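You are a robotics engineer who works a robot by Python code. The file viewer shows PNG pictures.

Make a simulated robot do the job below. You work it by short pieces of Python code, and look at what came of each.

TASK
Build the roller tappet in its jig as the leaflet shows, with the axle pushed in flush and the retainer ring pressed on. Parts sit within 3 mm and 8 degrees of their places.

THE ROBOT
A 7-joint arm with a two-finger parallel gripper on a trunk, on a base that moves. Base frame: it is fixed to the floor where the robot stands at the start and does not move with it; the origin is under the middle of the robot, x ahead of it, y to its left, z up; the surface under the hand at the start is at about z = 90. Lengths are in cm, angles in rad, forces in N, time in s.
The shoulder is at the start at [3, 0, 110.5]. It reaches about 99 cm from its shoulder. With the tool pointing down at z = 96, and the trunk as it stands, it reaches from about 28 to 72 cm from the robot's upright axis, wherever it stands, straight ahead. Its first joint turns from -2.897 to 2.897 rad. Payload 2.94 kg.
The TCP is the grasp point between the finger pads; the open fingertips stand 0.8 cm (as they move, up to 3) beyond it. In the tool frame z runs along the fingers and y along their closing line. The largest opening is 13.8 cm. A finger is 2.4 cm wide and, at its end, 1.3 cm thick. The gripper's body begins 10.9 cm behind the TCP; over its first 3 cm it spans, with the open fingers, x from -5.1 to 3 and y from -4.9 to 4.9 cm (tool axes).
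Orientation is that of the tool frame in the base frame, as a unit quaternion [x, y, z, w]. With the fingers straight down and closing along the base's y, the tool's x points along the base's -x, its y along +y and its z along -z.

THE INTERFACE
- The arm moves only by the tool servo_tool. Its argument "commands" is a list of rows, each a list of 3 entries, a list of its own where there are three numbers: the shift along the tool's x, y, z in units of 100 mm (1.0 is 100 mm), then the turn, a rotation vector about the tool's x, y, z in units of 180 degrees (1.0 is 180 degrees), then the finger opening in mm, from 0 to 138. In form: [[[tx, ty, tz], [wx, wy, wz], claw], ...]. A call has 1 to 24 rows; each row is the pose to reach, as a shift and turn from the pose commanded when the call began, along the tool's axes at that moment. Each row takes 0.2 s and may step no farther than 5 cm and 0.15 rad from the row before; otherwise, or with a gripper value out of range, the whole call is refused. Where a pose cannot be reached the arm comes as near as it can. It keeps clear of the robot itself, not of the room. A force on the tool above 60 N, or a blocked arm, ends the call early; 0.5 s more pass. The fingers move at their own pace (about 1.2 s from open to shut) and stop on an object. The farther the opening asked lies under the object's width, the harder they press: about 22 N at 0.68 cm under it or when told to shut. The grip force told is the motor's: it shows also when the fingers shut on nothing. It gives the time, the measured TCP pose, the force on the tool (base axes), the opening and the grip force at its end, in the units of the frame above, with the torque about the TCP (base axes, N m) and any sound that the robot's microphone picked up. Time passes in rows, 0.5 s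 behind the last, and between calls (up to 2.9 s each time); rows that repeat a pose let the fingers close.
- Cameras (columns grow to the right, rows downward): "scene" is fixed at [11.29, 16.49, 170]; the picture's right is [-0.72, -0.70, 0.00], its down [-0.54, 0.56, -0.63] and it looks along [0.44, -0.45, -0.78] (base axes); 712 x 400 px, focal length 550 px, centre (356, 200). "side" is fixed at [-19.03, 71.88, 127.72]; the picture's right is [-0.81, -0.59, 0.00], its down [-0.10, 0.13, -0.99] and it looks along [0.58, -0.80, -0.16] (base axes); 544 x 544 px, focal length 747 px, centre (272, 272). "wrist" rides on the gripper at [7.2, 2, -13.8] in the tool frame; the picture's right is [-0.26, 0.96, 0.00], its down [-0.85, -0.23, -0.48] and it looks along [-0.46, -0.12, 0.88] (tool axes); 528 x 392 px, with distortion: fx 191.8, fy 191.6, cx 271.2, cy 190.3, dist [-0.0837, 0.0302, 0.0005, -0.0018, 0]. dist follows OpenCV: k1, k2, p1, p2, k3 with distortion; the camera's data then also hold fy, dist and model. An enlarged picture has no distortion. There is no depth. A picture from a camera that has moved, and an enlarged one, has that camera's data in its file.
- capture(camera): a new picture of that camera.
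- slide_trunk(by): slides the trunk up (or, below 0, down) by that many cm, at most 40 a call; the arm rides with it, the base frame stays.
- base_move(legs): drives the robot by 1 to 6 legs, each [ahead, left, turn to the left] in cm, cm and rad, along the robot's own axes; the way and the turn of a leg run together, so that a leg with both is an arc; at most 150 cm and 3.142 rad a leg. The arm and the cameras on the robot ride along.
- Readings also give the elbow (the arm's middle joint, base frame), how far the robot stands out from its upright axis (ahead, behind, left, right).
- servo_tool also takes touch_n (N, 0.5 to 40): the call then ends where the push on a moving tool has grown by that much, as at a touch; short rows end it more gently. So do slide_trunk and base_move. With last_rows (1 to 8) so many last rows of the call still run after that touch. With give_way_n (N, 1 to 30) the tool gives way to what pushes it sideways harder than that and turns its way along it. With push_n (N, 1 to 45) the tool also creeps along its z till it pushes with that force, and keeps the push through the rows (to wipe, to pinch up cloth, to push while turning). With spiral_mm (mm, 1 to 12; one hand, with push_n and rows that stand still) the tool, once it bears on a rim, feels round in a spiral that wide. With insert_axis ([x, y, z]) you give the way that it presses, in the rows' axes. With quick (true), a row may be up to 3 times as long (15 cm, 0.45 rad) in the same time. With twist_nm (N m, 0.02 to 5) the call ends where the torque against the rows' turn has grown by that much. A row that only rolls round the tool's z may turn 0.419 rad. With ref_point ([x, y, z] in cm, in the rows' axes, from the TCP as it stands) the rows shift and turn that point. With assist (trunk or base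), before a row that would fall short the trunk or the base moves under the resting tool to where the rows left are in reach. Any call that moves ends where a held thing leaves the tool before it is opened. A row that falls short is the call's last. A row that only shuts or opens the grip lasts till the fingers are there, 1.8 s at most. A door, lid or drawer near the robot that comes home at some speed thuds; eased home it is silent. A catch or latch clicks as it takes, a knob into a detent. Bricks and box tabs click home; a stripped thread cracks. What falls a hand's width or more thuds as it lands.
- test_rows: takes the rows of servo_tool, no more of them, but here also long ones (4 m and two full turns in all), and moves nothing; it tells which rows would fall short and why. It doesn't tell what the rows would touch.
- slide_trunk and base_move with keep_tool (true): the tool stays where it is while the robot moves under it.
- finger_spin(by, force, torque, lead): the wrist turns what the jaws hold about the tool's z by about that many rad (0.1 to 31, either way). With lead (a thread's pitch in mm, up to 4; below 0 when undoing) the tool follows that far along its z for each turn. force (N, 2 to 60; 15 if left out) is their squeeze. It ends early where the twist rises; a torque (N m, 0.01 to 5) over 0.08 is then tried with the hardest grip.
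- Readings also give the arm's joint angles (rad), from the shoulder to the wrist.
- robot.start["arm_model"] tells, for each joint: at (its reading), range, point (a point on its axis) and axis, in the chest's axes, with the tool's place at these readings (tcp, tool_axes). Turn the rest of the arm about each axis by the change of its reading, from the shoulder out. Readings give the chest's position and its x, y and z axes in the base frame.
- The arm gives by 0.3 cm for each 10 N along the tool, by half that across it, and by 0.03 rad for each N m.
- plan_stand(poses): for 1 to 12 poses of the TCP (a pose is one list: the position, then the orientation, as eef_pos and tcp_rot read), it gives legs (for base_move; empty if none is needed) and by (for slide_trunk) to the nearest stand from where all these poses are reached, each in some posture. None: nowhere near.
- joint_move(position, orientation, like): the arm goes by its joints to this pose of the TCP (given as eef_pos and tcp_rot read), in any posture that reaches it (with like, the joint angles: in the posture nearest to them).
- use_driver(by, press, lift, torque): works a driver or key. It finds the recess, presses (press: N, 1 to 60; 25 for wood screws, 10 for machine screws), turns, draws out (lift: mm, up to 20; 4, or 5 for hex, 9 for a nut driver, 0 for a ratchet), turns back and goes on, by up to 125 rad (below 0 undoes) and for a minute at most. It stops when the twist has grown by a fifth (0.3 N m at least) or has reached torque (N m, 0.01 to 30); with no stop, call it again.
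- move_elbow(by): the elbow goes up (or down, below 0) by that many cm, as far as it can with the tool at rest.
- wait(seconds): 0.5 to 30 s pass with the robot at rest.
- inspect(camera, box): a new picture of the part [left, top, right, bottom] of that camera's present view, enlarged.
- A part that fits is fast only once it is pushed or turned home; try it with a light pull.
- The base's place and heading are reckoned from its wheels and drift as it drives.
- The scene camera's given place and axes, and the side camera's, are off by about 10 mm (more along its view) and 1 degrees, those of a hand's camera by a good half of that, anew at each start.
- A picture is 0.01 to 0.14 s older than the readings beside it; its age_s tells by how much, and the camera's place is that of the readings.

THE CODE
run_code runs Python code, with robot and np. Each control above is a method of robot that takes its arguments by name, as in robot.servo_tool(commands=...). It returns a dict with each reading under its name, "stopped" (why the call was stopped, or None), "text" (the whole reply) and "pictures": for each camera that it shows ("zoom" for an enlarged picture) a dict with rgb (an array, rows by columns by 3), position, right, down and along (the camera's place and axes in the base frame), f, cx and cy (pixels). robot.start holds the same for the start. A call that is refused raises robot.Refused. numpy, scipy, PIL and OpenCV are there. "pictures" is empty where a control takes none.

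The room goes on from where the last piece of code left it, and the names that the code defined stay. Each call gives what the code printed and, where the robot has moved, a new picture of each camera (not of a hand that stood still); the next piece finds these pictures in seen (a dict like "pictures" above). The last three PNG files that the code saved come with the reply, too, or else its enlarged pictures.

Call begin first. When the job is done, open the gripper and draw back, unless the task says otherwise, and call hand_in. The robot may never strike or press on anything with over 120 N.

Request:
begin()

```text
The code runs in /workdir/runs/start0.
time_s: 0.0
eef_pos: [32.96, -27.91, 124.07]
tcp_rot: [-0.001, 1.0, 0.0, 0.001]
contact_force: [0.3, -0.5, -0.9]
moment: [0.03, 0.0, 0.01]
width: 13.77
grasp_force: 0.1
joint angles: [0.442, 0.082, -0.335, 1.442, 0.026, 1.623, -0.773]
elbow: [8.12, -3.62, 146.21]
trunk travel left (down, up): [-32.5, 12.9]
robot x, y, heading: [-0.27, 0.06, -0.002]
stands out: [38.1, 28.3, 28.3, 37.2]
chest position: [0.01, -0.05, 110.53]
chest axes: [[1.0, 0.0, 0.0], [0.0, 1.0, 0.0], [0.0, 0.0, 1.0]]
at 0 s; pictures: scene, wrist, side
```

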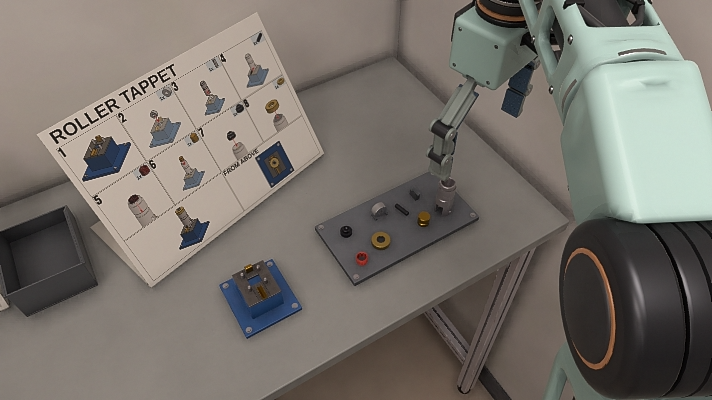

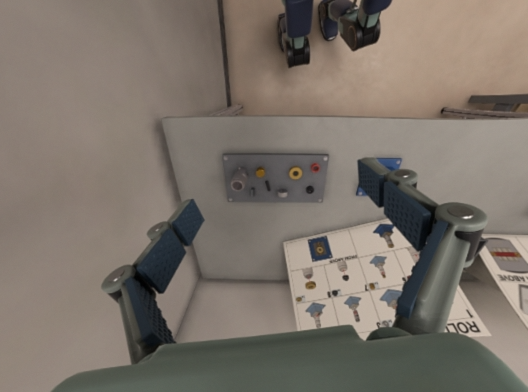

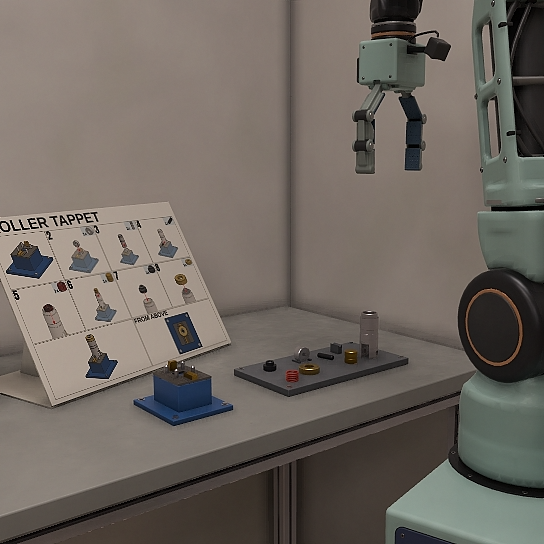

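```python
from PIL import Image
import os
print(robot.start.keys())
print(robot.start["arm_model"])
def save(p,name,scale=1):
    im=Image.fromarray(np.asarray(p['rgb']).astype(np.uint8))
    if scale!=1: im=im.resize((int(im.width*scale),int(im.height*scale)),Image.LANCZOS)
    im.save(name)
r=robot.inspect(camera="scene",box=[30,0,340,300]); save(r['pictures']['zoom'],'a.png'); print(r['pictures']['zoom']['rgb'].shape, r['text'])
r=robot.inspect(camera="side",box=[0,190,240,420]); save(r['pictures']['zoom'],'b.png'); print(r['pictures']['zoom']['rgb'].shape)
```

```text
dict_keys(['stopped', 'text', 'time_s', 'eef_pos', 'tcp_rot', 'contact_force', 'moment', 'width', 'grasp_force', 'joint angles', 'elbow', 'trunk travel left (down, up)', 'robot x, y, heading', 'stands out', 'chest position', 'chest axes', 'pictures', 'arm_model'])
{'at': [0.44192, 0.08203, -0.33441, 1.44164, 0.02705, 1.62246, -0.77388], 'range': [[-2.86234, 2.86234], [-1.46608, 2.05949], [-2.56563, 2.56563], [0.03491, 2.56563], [-2.86234, 2.86234], [-2.00713, 2.00713], [-3.00197, 3.00197]], 'point': [[3.0, 0.0, -14.0], [3.0, 0.0, 0.0], [3.8, -0.38, 10.76], [8.1, -3.65, 35.61], [16.03, -11.28, 39.61], [33.03, -27.9, 40.83], [33.03, -27.9, 33.83]], 'axis': [[0.0, 0.0, -1.0], [0.4277, 0.9039, 0.0], [0.0741, -0.0351, 0.9966], [0.6997, 0.7139, -0.0269], [0.7142, -0.6981, 0.0516], [0.699, 0.7151, 0.0], [0.0, 0.0, -1.0]], 'slides': [False, False, False, False, False, False, False], 'tcp': [33.03, -27.9, 13.63], 'tool_axes': [[-1.0, 0.0001, 0.0], [0.0001, 1.0, 0.0], [0.0, 0.0, -1.0]]}
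(400, 712, 3) 1.33 times; it has an f, cx and cy of its own
(544, 544, 3)
at 0 s; pictures: a.png, b.png
```

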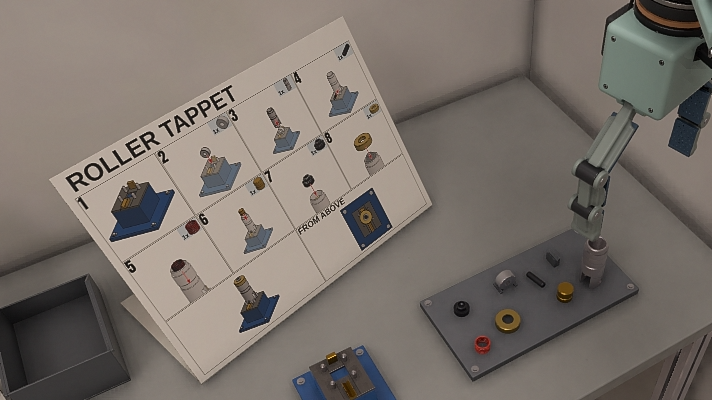

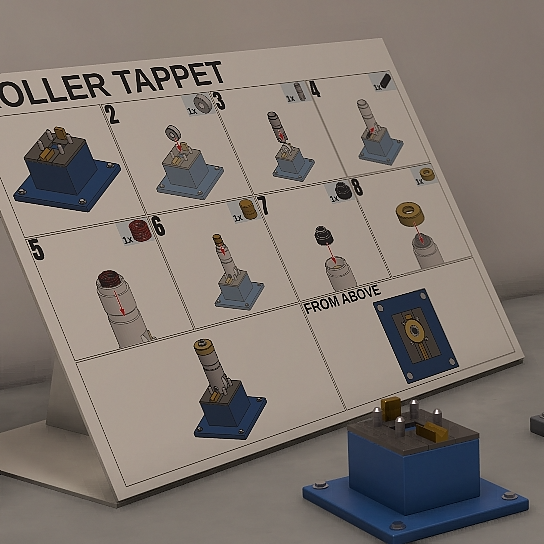

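```python
def zoom(cam,box,name=None):
    r=robot.inspect(camera=cam,box=list(box)); p=r['pictures']['zoom']
    if name: save(p,name)
    return p
def mont(ps,name,cols=2):
    ims=[np.asarray(p['rgb']).astype(np.uint8) for p in ps]
    while len(ims)%cols: ims.append(np.zeros_like(ims[0]))
    rows=[np.hstack(ims[i:i+cols]) for i in range(0,len(ims),cols)]
    Image.fromarray(np.vstack(rows)).save(name)
mont([zoom('side',b) for b in ([0,225,65,290],[50,220,115,285],[95,215,160,280],[130,210,195,275])],'a.png')
mont([zoom('side',b) for b in ([10,280,80,350],[70,268,140,338],[115,260,185,330],[150,255,215,320])],'b.png')
mont([zoom('side',b) for b in ([65,325,135,395],[150,305,215,370],[130,340,240,450],[230,295,410,410])],'c.png')
```

```text
at 0 s; pictures: a.png, b.png, c.png
```

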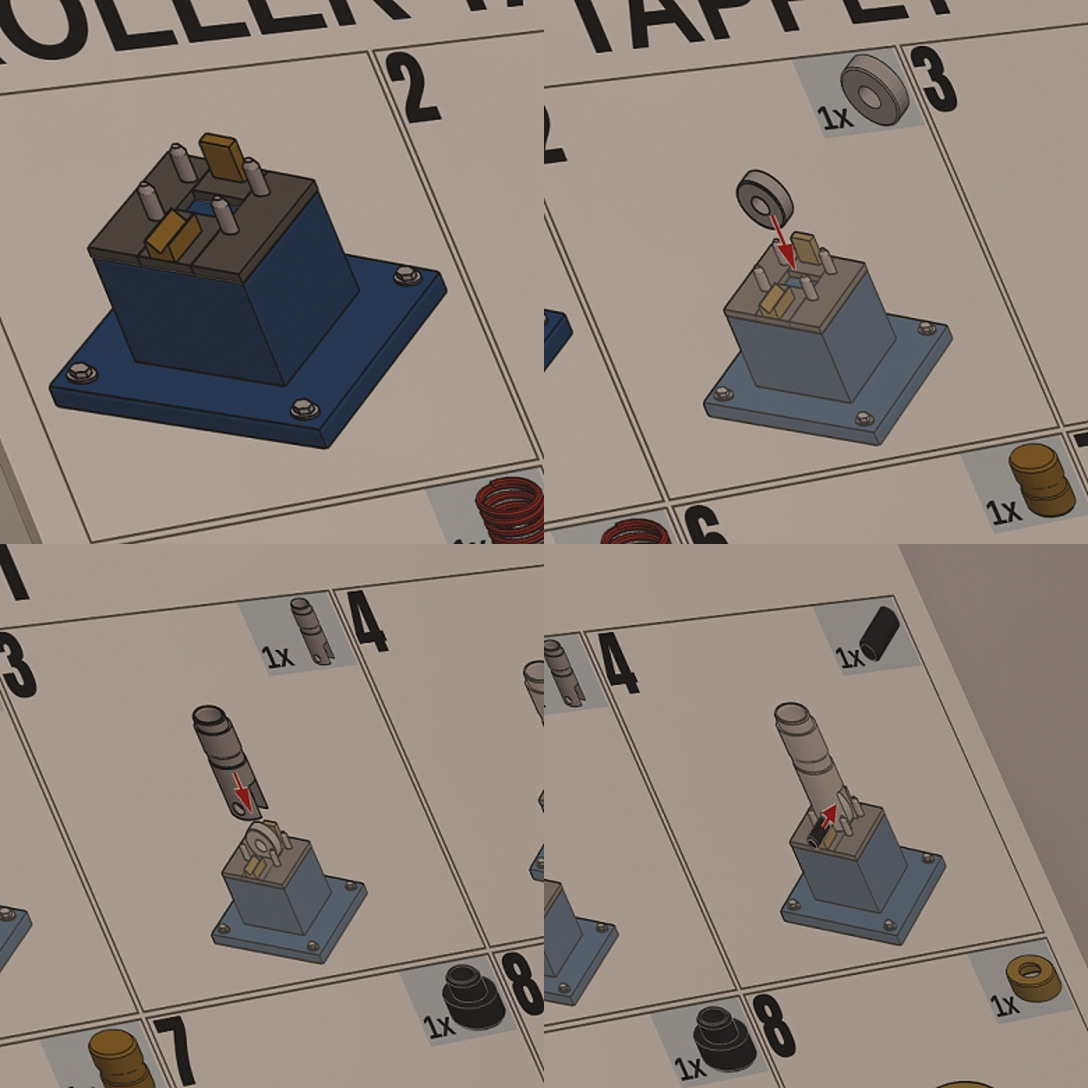

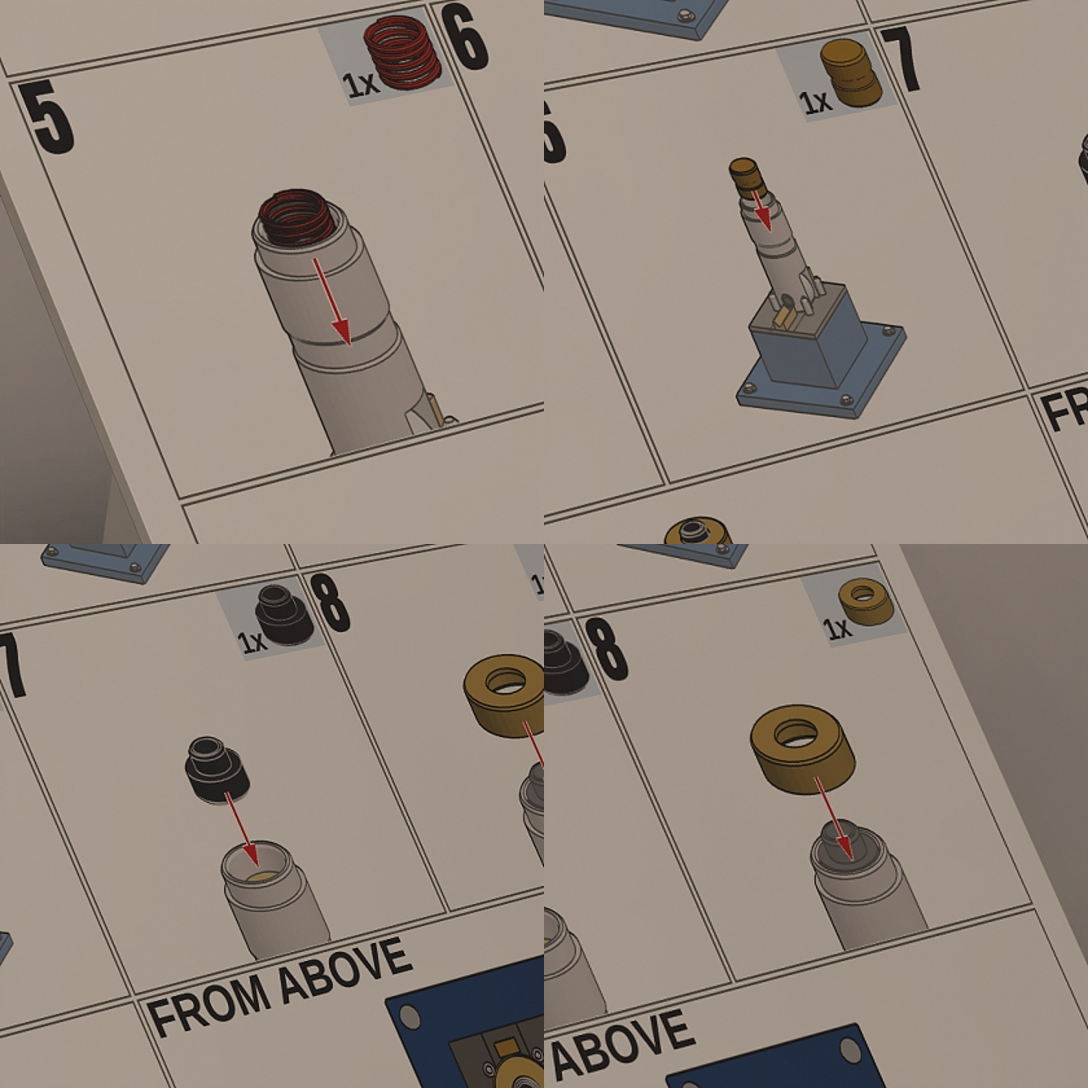

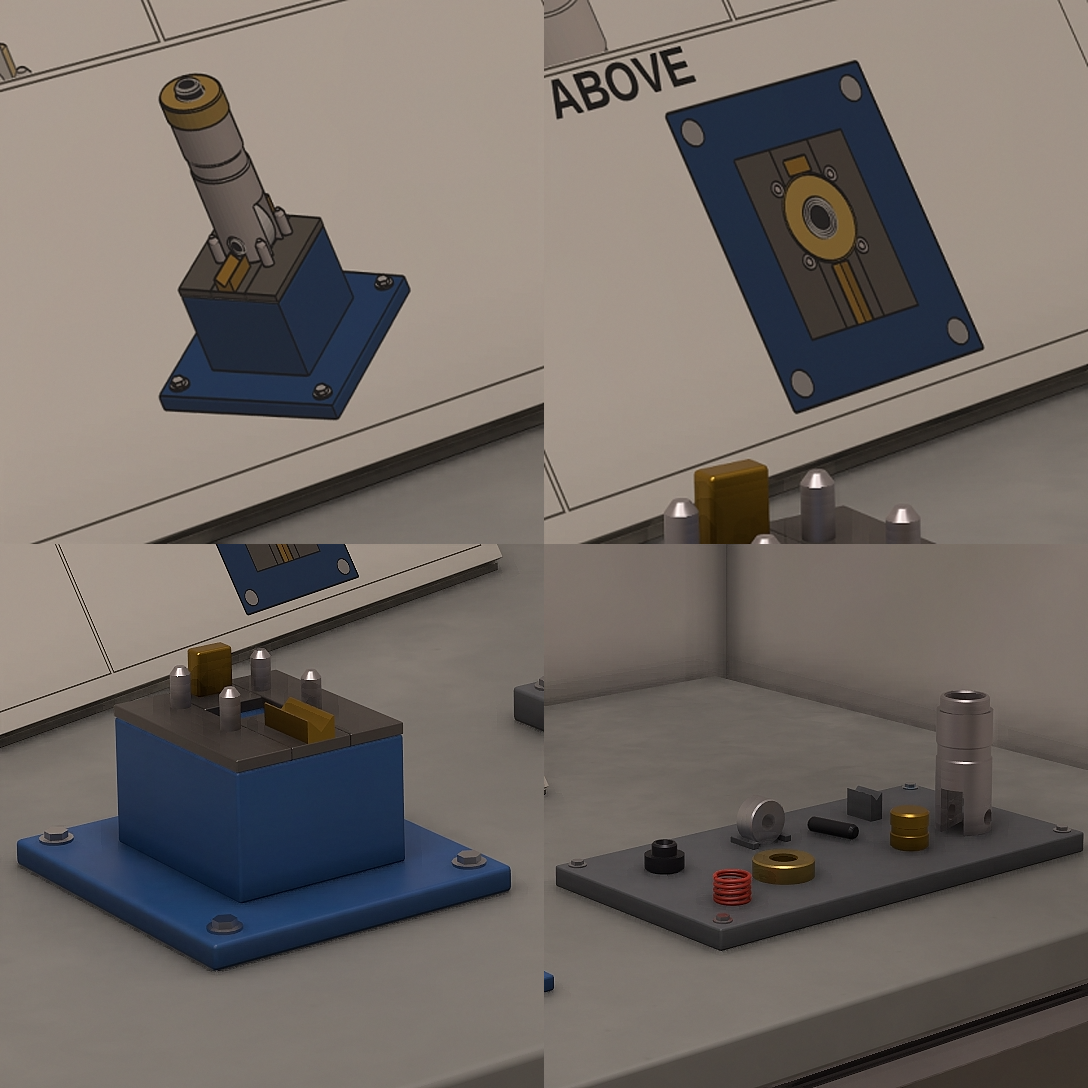

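```python
mont([zoom('scene',b) for b in ([330,195,425,275],[385,170,480,235],[215,255,310,340],[0,190,200,340])],'a.png')
mont([zoom('wrist',b) for b in ([215,140,335,215],[340,140,420,210],[400,210,528,340],[200,0,400,130])],'b.png')
mont([zoom('side',b) for b in ([255,340,325,390],[310,330,360,380],[340,305,400,365],[150,350,210,400])],'c.png')
```

```text
at 0 s; pictures: a.png, b.png, c.png
```

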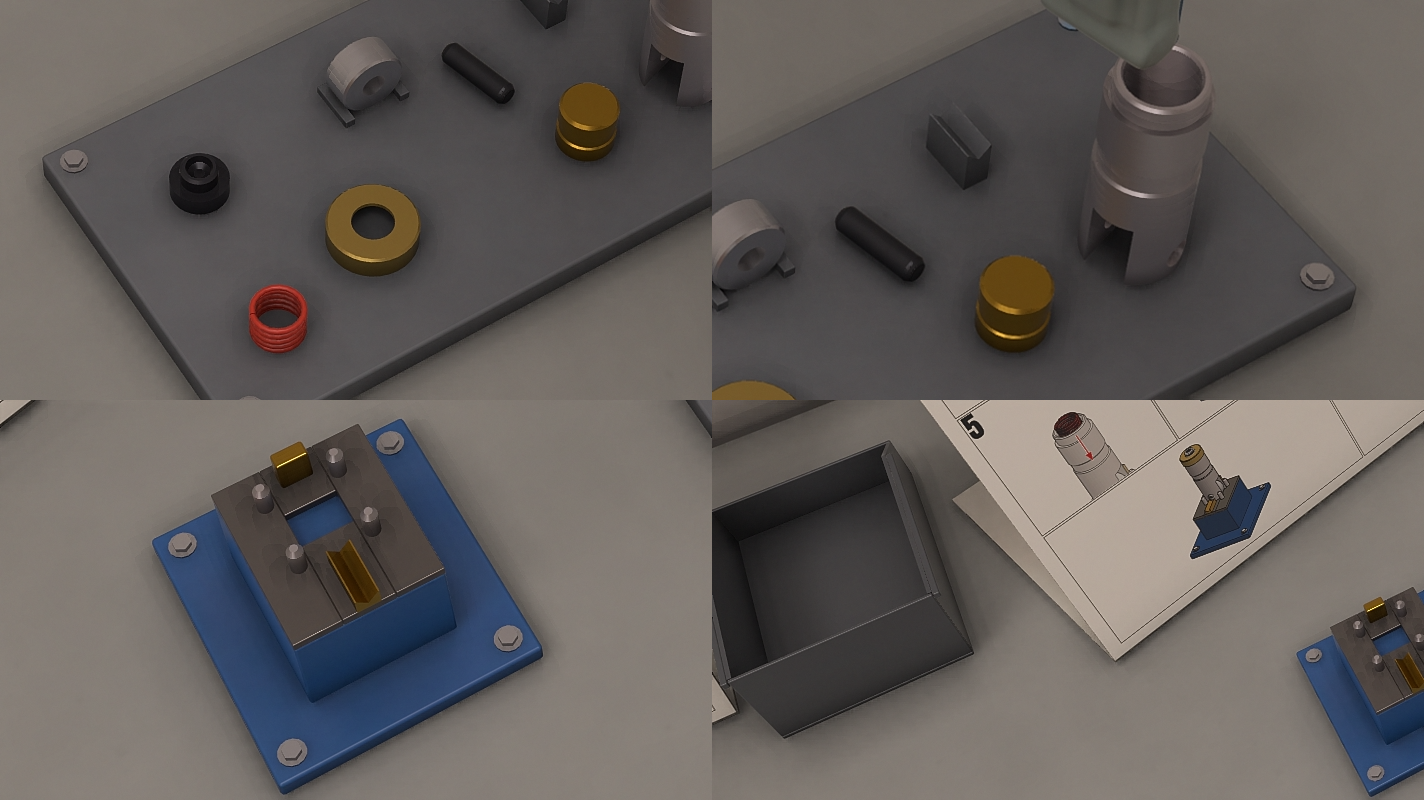

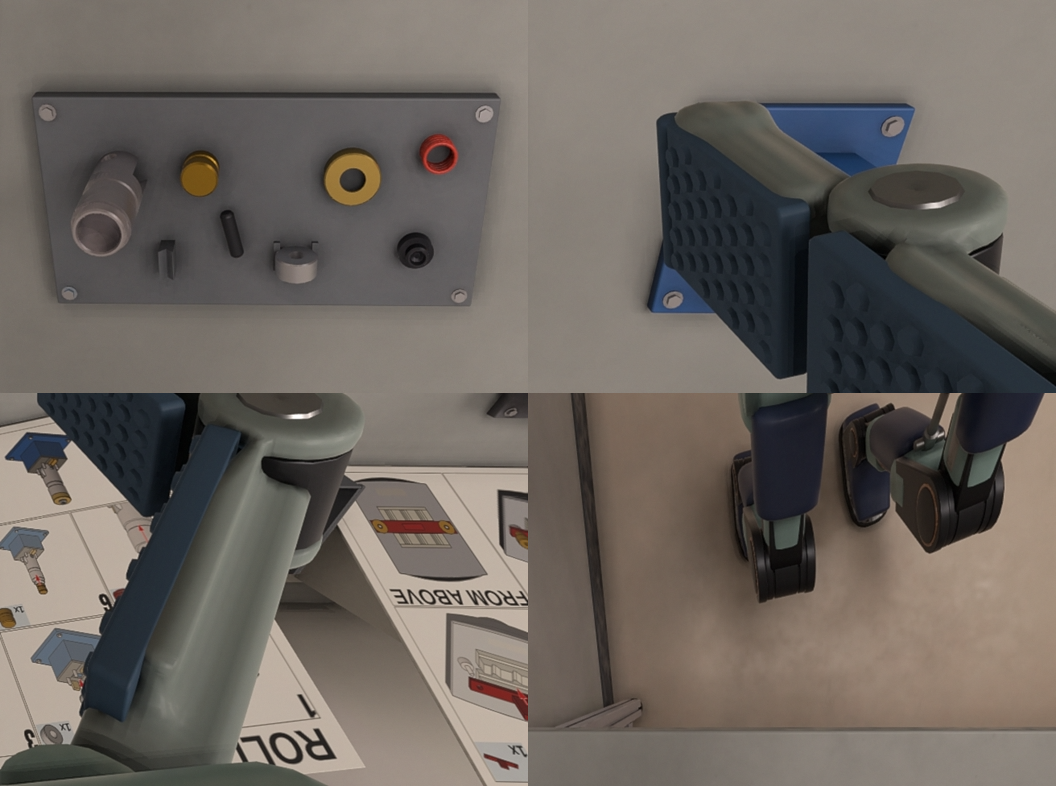

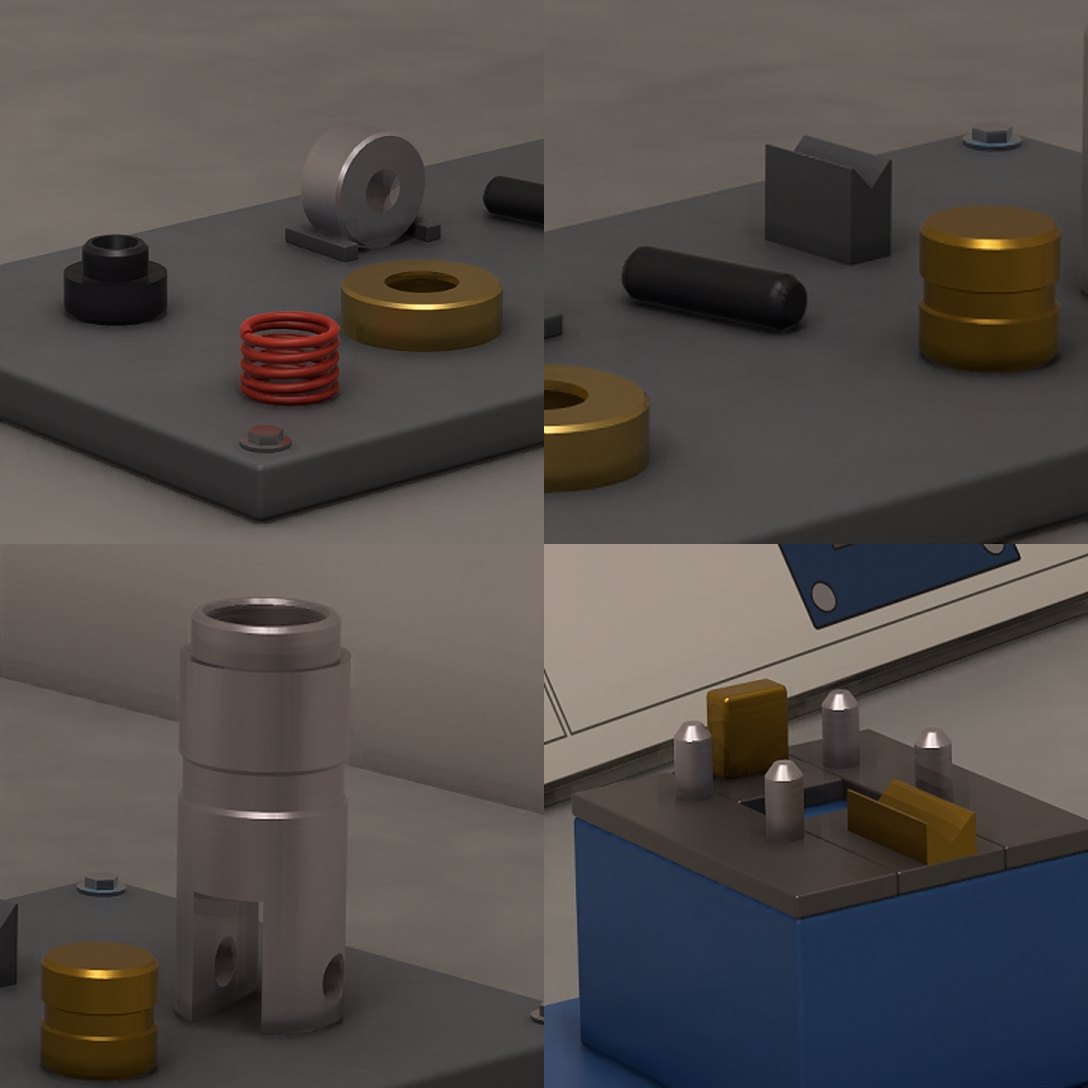

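```python
from scipy.spatial.transform import Rotation as Rot
import cv2, json, pickle
np.set_printoptions(precision=3,suppress=True,linewidth=160)
for k,p in robot.start['pictures'].items():
    print(k,{a:(b if a!='rgb' else b.shape) for a,b in p.items()})
def ray(p,u,v):
    if p.get('dist') is not None and 'dist' in p:
        K=np.array([[p['f'],0,p['cx']],[0,p.get('fy',p['f']),p['cy']],[0,0,1]])
        x,y=cv2.undistortPoints(np.array([[[u,v]]],float),K,np.array(p['dist'],float))[0,0]
    else:
        x=(u-p['cx'])/p['f']; y=(v-p['cy'])/p.get('fy',p['f'])
    d=np.array(p['right'])*x+np.array(p['down'])*y+np.array(p['along'])
    return np.array(p['position'],float),d/np.linalg.norm(d)
def onz(p,u,v,z):
    o,d=ray(p,u,v); return o+d*(z-o[2])/d[2]
def tri(rs):
    A=np.zeros((3,3));b=np.zeros(3)
    for o,d in rs:
        M=np.eye(3)-np.outer(d,d);A+=M;b+=M@o
    X=np.linalg.solve(A,b)
    return X,[np.linalg.norm(np.cross(X-o,d)) for o,d in rs]
P=robot.start['pictures']
for n,a,b,c in [('body top',(448,182),(369,313),(237,186)),('ring',(380,239),(309,366),(296,173)),('spring',(362,256),(292,372),(316,167)),('cap',(346,229),(269,362),(310,190)),('plunger',(424,216),(351,352),(260,173))]:
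    print(n,tri([ray(P['scene'],*a),ray(P['side'],*b),ray(P['wrist'],*c)]))
print('jig',tri([ray(P['scene'],253,280),ray(P['side'],181,373)]))
z=zoom('wrist',[215,140,335,215]); print({a:(b if a!='rgb' else b.shape) for a,b in z.items()})
```

```text
scene {'position': array([ 11.29,  16.49, 170.  ]), 'right': array([-0.719, -0.695,  0.   ]), 'down': array([-0.54 ,  0.559, -0.629]), 'along': array([ 0.437, -0.452, -0.777]), 'f': 549.5, 'cx': 356.0, 'cy': 200.0, 'age_s': 0.114, 'rgb': (400, 712, 3)}
wrist {'position': array([ 25.79, -25.98, 137.98]), 'right': array([ 0.261,  0.965, -0.001]), 'down': array([ 0.849, -0.229,  0.476]), 'along': array([ 0.459, -0.125, -0.88 ]), 'f': 191.8, 'cx': 271.2, 'cy': 190.3, 'fy': 191.6, 'dist': array([-0.084,  0.03 ,  0.001, -0.002,  0.   ]), 'model': 'radial', 'age_s': 0.024, 'rgb': (392, 528, 3)}
side {'position': array([-19.03,  71.88, 127.72]), 'right': array([-0.809, -0.588,  0.   ]), 'down': array([-0.096,  0.132, -0.987]), 'along': array([ 0.58 , -0.798, -0.163]), 'f': 747.3, 'cx': 272.0, 'cy': 272.0, 'age_s': 0.077, 'rgb': (544, 544, 3)}
body top (array([ 41.937, -38.414,  99.967]), [np.float64(0.6359550489422494), np.float64(1.0580210000654495), np.float64(0.5911402422708356)])
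ring (array([ 45.274, -25.122,  93.351]), [np.float64(0.4259781978456169), np.float64(0.9586300034713049), np.float64(0.5979065824615282)])
spring (array([ 44.93 , -20.105,  93.723]), [np.float64(0.2895410386939756), np.float64(0.807453714863604), np.float64(0.5233987587678427)])
cap (array([ 50.945, -22.455,  93.625]), [np.float64(0.31822505873622914), np.float64(0.66779638716145), np.float64(0.4991285293763464)])
plunger (array([ 42.637, -33.712,  94.096]), [np.float64(0.5551555788241476), np.float64(1.0655292600428987), np.float64(0.5808230030227043)])
jig (array([53.014, -4.24 , 95.845]), [np.float64(0.40529064168075474), np.float64(0.40529064168074935)])
{'position': array([ 25.79, -25.98, 137.98]), 'right': array([ 0.261,  0.965, -0.001]), 'down': array([ 0.849, -0.229,  0.476]), 'along': array([ 0.459, -0.125, -0.88 ]), 'f': 832.2, 'cx': 246.3, 'cy': 253.0, 'age_s': 0.024, 'rgb': (393, 528, 3)}
at 0 s; pictures: 028_zoom.png
```

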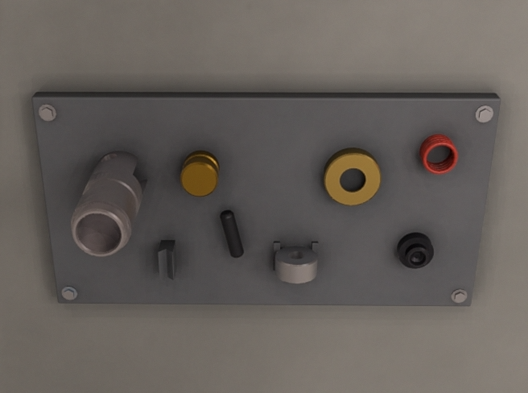

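```python
S={'r':robot.start,'w':138.0}
print(robot.start['eef_pos'],robot.start['tcp_rot'])
def cur():
    r=S['r']; return np.array(r['eef_pos'],float),Rot.from_quat(r['tcp_rot'])
def show(r):
    p=np.array(r['eef_pos']);R=Rot.from_quat(r['tcp_rot'])
    e=(R*R0.inv()).as_euler('xyz',degrees=True)
    print('t',r['time_s'],'p',p,'rpy',np.round(e,2),'F',r['contact_force'],'M',r['moment'],'w',r['width'],'g',r['grasp_force'],'stop',r['stopped'], {k:v for k,v in r.items() if 'sound' in k})
R0=Rot.from_quat([0,1,0,0])
def Rd(yaw=0,pitch=0,roll=0):
    # yaw about base z; pitch about the yawed y ; roll about the yawed x (deg)
    return Rot.from_euler('z',yaw,degrees=True)*Rot.from_euler('y',pitch,degrees=True)*Rot.from_euler('x',roll,degrees=True)*R0
def mkrows(p0,Ra,p1,Rb,w,step,astep,hold=0):
    dp=Ra.inv().apply(np.array(p1,float)-p0); rv=(Ra.inv()*Rb).as_rotvec()
    n=max(1,int(np.ceil(np.linalg.norm(dp)/step)),int(np.ceil(np.linalg.norm(rv)/astep)))
    rows=[[list(map(float,dp*i/n/10)),list(map(float,rv*i/n/np.pi)),float(w)] for i in range(1,n+1)]
    return rows+[rows[-1]]*hold
def servo(rows,quiet=False,**kw):
    r=robot.servo_tool(commands=rows,**kw); S['r']=r; S['w']=rows[-1][2]
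    if not quiet: show(r)
    return r
def goto(p,R=None,w=None,step=2.5,astep=0.1,hold=1,quiet=False,**kw):
    if w is None: w=S['w']
    while True:
        p0,Ra=cur()
        Rb=Ra if R is None else R
        rows=mkrows(p0,Ra,p,Rb,w,step,astep,hold)
        last=len(rows)<=24
        r=servo(rows[:24],quiet=quiet or not last,**kw)
        if last or r['stopped']: 
            if not last: show(r)
            return r
r=goto([40,-27,114],Rd(-15))
print(r['text'])
```

```text
[32.96, -27.91, 124.07] [-0.001, 1.0, 0.0, 0.001]
t 1.6 p [ 40.02 -27.   113.92] rpy [ -0.17   0.44 -15.06] F [0.4, -0.3, -0.3] M [0.02, -0.03, -0.01] w 13.77 g 0.0 stop None {}
time_s: 1.6
eef_pos: [40.02, -27.0, 113.92]
tcp_rot: [0.131, 0.991, -0.001, -0.004]
contact_force: [0.4, -0.3, -0.3]
moment: [0.02, -0.03, -0.01]
width: 13.77
grasp_force: 0.0
joint angles: [0.372, 0.223, -0.307, 1.56, 0.063, 1.374, -0.422]
elbow: [13.06, -4.85, 144.9]
joints allow a turn about the tool's z of: [3.491, -2.618]
trunk travel left (down, up): [-32.5, 12.9]
robot x, y, heading: [-0.27, 0.06, -0.002]
stands out: [45.5, 28.3, 28.3, 36.2]
chest position: [-0.01, -0.05, 110.53]
chest axes: [[1.0, 0.0, 0.0003], [0.0, 1.0, 0.0], [-0.0003, 0.0, 1.0]]
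at 2 s; pictures: scene, wrist, side
```

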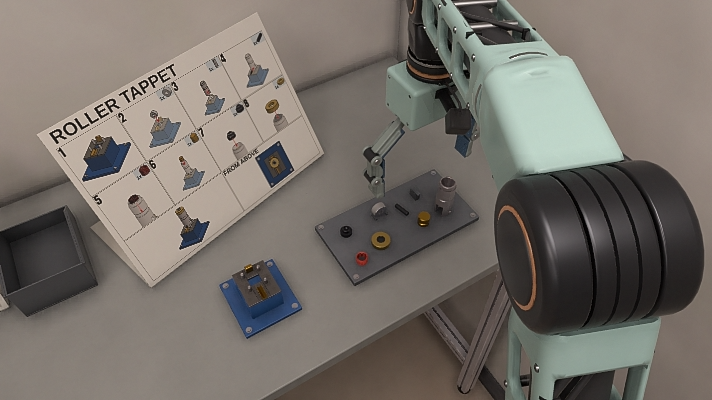

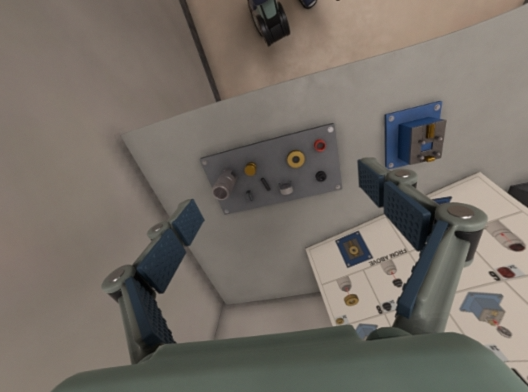

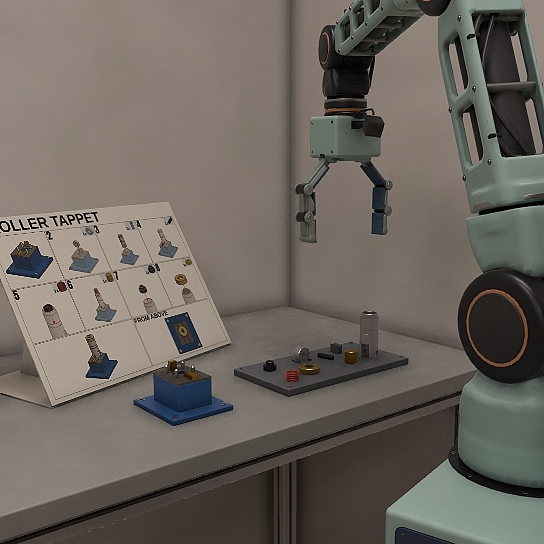

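```python
def proj(p,X):
    X=np.atleast_2d(np.array(X,float))-np.array(p['position'])
    c=np.stack([X@p['right'],X@p['down'],X@p['along']],1)
    x=c[:,0]/c[:,2];y=c[:,1]/c[:,2]
    if p.get('dist') is not None:
        k1,k2,p1,p2,k3=p['dist'];r2=x*x+y*y;d=1+k1*r2+k2*r2**2+k3*r2**3
        x,y=x*d+2*p1*x*y+p2*(r2+2*x*x), y*d+p1*(r2+2*y*y)+2*p2*x*y
    return np.stack([p['f']*x+p['cx'],p.get('fy',p['f'])*y+p['cy']],1)
W=seen['wrist'];SC=seen['scene'];SD=seen['side']
marks={}
for n,a,b in [('t0',(474,216),(204,161)),('t1',(357,279),(331,129)),('t2',(322,228),(338,187)),('t3',(433,173),(224,211)),('j0',(296,305),(391,120)),('j1',(248,332),(437,107)),('j3',(269,263),(391,161))]:
    X,e=tri([ray(SC,*a),ray(W,*b)]); print(n,X,e, onz(W,*b,91.5)); marks[n]=onz(W,*b,91.5)
marks['j2']=marks['j1']+marks['j3']-marks['j0']
SIZE={'wrist':(528,392),'scene':(712,400),'side':(544,544)}
def zat(cam,u,v,z=6):
    w,h=SIZE[cam]; bw,bh=w/z,h/z
    l=min(max(u-bw/2,0),w-bw); t=min(max(v-bh/2,0),h-bh)
    return zoom(cam,[float(l),float(t),float(l+bw),float(t+bh)])
zs=[zat('wrist',*proj(W,X)[0]) for X in marks.values()]
mont(zs,'a.png',cols=3)
print([(z['f'],z['cx'],z['cy'],z['rgb'].shape) for z in zs])
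print(W['position'],repr(W['right'][0]))
```

```text
t0 [ 38.008 -41.945  90.47 ] [np.float64(0.042746616420702016), np.float64(0.04274661642069797)] [ 37.918 -41.395  91.5  ]
t1 [ 44.164 -17.088  91.83 ] [np.float64(0.5752371301256931), np.float64(0.5752371301256903)] [ 44.858 -16.905  91.5  ]
t2 [ 55.597 -20.243  92.407] [np.float64(0.6844456134773262), np.float64(0.6844456134773241)] [ 56.983 -20.223  91.5  ]
t3 [ 52.344 -48.788  85.531] [np.float64(0.01595262843062755), np.float64(0.01595262843062865)] [ 49.706 -45.175  91.5  ]
j0 [47.746 -6.875 92.302] [np.float64(0.6893004113953752), np.float64(0.6893004113953695)] [48.824 -6.339 91.5  ]
j1 [49.698  1.239 92.096] [np.float64(0.6894917668464016), np.float64(0.6894917668463727)] [50.738  1.864 91.5  ]
j3 [56.015 -8.87  92.594] [np.float64(0.1456687316019666), np.float64(0.1456687316019693)] [56.884 -8.407 91.5  ]
[(1108.6, 661.9, 371.6, (393, 528, 3)), (1085.6, -88.0, 555.3, (393, 528, 3)), (1105.4, -131.7, 216.3, (393, 528, 3)), (1125.9, 546.6, 72.0, (393, 528, 3)), (1039.3, -418.7, 597.9, (393, 528, 3)), (1038.5, -686.1, 674.1, (393, 528, 3)), (1046.0, -419.9, 366.0, (393, 528, 3)), (1031.0, -649.9, 427.6, (393, 528, 3))]
[ 33.73 -23.14 127.88] np.float64(0.5032)
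at 2 s; pictures: a.png
```

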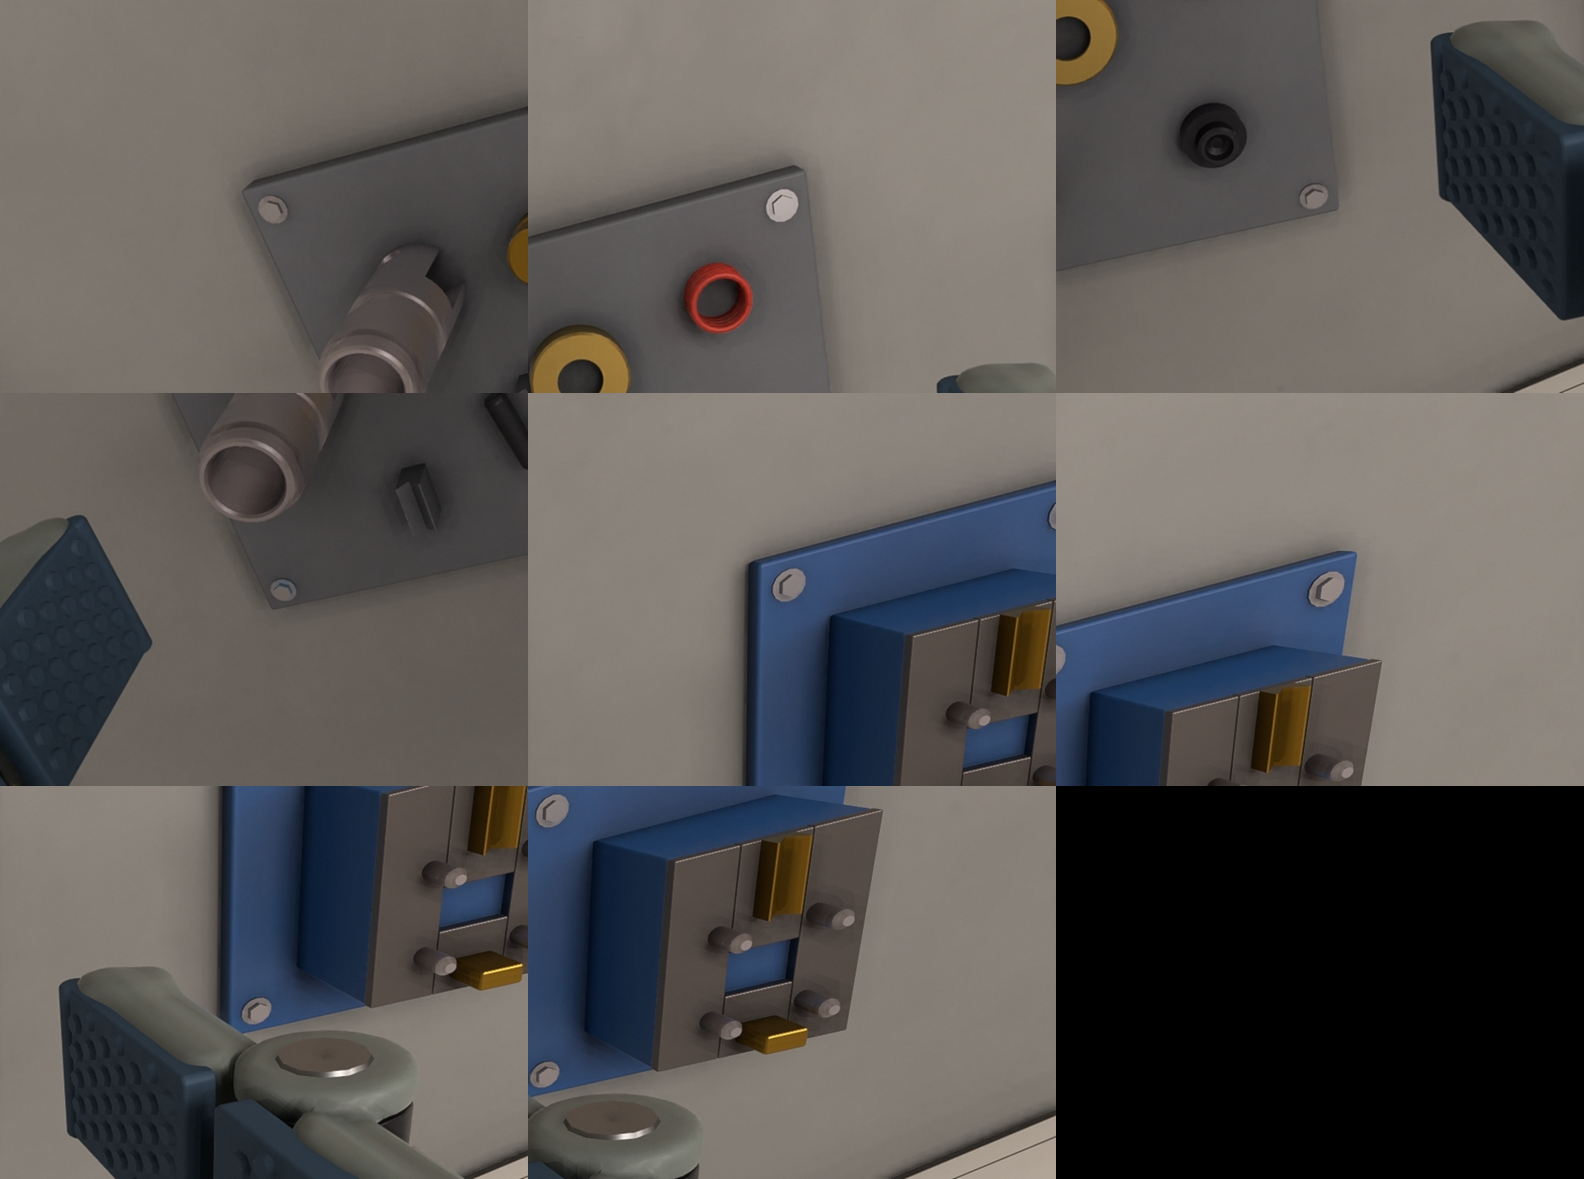

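```python
from scipy import ndimage as ndi
def washer(z,uv,rad):
    # find light blob near uv, approx radius rad px
    im=np.asarray(z['rgb']).astype(float); g=im[...,0]
    u,v=uv; H,Wd=g.shape; R=int(rad*3.2)
    l,t=max(int(u)-R,0),max(int(v)-R,0); sub=g[t:int(v)+R,l:int(u)+R]
    if min(sub.shape)<10: return None
    sub=cv2.GaussianBlur(sub,(0,0),0.7)
    best=None
    for th in np.arange(40,200,3):
        m=(sub>th).astype(np.uint8)
        m=cv2.morphologyEx(m,cv2.MORPH_CLOSE,np.ones((3,3)))
        cs,_=cv2.findContours(m,cv2.RETR_EXTERNAL,cv2.CHAIN_APPROX_NONE)
        gy,gx=np.gradient(sub); gm=np.hypot(gx,gy)
        for c in cs:
            if len(c)<20: continue
            h=cv2.convexHull(c); A=cv2.contourArea(h)
            if not(0.45*np.pi*rad**2<A<1.5*np.pi*rad**2): continue
            e=cv2.fitEllipse(c); Ae=np.pi*e[1][0]*e[1][1]/4
            if abs(cv2.contourArea(c)/Ae-1)>0.04 or cv2.contourArea(c)/A<0.93: continue
            if c[:,0,0].min()<1 or c[:,0,1].min()<1 or c[:,0,0].max()>=sub.shape[1]-1 or c[:,0,1].max()>=sub.shape[0]-1: continue
            sc=gm[c[:,0,1],c[:,0,0]].mean()
            if best is None or sc>best[0]: best=(sc,e[0][0]+l+0.5,e[0][1]+t+0.5,e[1])
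    return best
OBS=[]; 
def meta(z): return {a:b for a,b in z.items() if a!='rgb'}
def collect(tag):
    W=robot.capture(camera='wrist')['pictures']['wrist']; out=[]; crops=[]
    for n,X in marks.items():
        u,v=proj(W,X)[0]
        if not(15<u<513 and 15<v<330) or (X-W['position'])@W['along']<3: continue
        z=zat('wrist',u,v); uv=proj(z,X)[0]; rad=0.5*z['f']/((X-z['position'])@z['along'])
        b=washer(z,uv,rad)
        if b: OBS.append((tag,n,meta(z),b[1],b[2],b[3],cur())); out.append((n,round(b[1]-uv[0],1),round(b[2]-uv[1],1)))
    print(tag,out)
collect(0)
for i,(p,R) in enumerate([([46,-30,109],Rd(10)),([47,-18,109],Rd(40)),([50,-5,110],Rd(0)),([48,-5,110],Rd(-45)),([45,-22,110],Rd(-65))]):
    goto(p,R,hold=3); collect(i+1)
```

```text
0 [('t0', np.float64(2.9), np.float64(9.8)), ('t1', np.float64(-2.5), np.float64(3.9)), ('t2', np.float64(0.4), np.float64(-0.0)), ('t3', np.float64(15.0), np.float64(3.6)), ('j0', np.float64(2.4), np.float64(-8.1)), ('j1', np.float64(1.6), np.float64(2.2)), ('j3', np.float64(-0.1), np.float64(25.0))]
t 3.2 p [ 46.06 -30.09 109.16] rpy [ 0.21 -0.25  9.98] F [-0.3, 0.5, -0.4] M [-0.02, 0.0, 0.06] w 13.77 g 0.1 stop None {}
1 [('t0', np.float64(-2.2), np.float64(0.7)), ('t1', np.float64(5.4), np.float64(-11.1)), ('t2', np.float64(7.7), np.float64(-10.5)), ('t3', np.float64(18.5), np.float64(0.4)), ('j0', np.float64(17.4), np.float64(-18.9)), ('j1', np.float64(16.3), np.float64(-8.6)), ('j2', np.float64(-3.9), np.float64(2.7))]
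t 5.1 p [ 46.92 -17.86 108.91] rpy [-0.5   0.3  39.98] F [0.2, -0.4, 0.0] M [0.01, -0.01, 0.03] w 13.77 g 0.1 stop None {}
2 [('t1', np.float64(12.4), np.float64(-24.9)), ('t2', np.float64(13.8), np.float64(-24.4)), ('t3', np.float64(27.6), np.float64(-3.8)), ('j0', np.float64(23.2), np.float64(-24.5)), ('j1', np.float64(14.5), np.float64(-15.6)), ('j3', np.float64(-7.3), np.float64(-1.5))]
t 7.2 p [ 50.08  -4.99 110.09] rpy [ 0.46 -0.11 -0.  ] F [-0.9, 0.5, -0.1] M [0.02, -0.01, 0.02] w 13.77 g 0.1 stop None {}
3 [('t1', np.float64(-13.5), np.float64(-7.5)), ('t2', np.float64(-11.3), np.float64(-13.1)), ('j0', np.float64(-8.4), np.float64(-19.4)), ('j1', np.float64(-13.8), np.float64(-8.4)), ('j3', np.float64(-9.2), np.float64(16.0)), ('j2', np.float64(-17.8), np.float64(25.6))]
t 9.5 p [ 48.08  -5.19 109.95] rpy [ -0.15   0.06 -44.92] F [0.4, 0.0, 0.0] M [0.02, -0.01, -0.02] w 13.77 g 0.0 stop None {}
4 [('t1', np.float64(-14.8), np.float64(16.7)), ('t2', np.float64(-19.6), np.float64(10.7)), ('j0', np.float64(-22.7), np.float64(6.8)), ('j1', np.float64(-24.6), np.float64(21.7)), ('j3', np.float64(-0.9), np.float64(31.0))]
t 11.6 p [ 44.88 -21.95 109.97] rpy [  0.04   0.16 -65.  ] F [0.3, 0.6, 0.3] M [-0.01, 0.01, 0.01] w 13.77 g 0.1 stop None {}
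5 [('t0', np.float64(3.3), np.float64(21.3)), ('t1', np.float64(-13.3), np.float64(34.9)), ('t2', np.float64(-19.6), np.float64(26.8)), ('t3', np.float64(5.4), np.float64(12.0)), ('j0', np.float64(-26.8), np.float64(34.0))]
at 12 s; pictures: scene, wrist, side, 092_zoom.png, 093_zoom.png, 094_zoom.png
```

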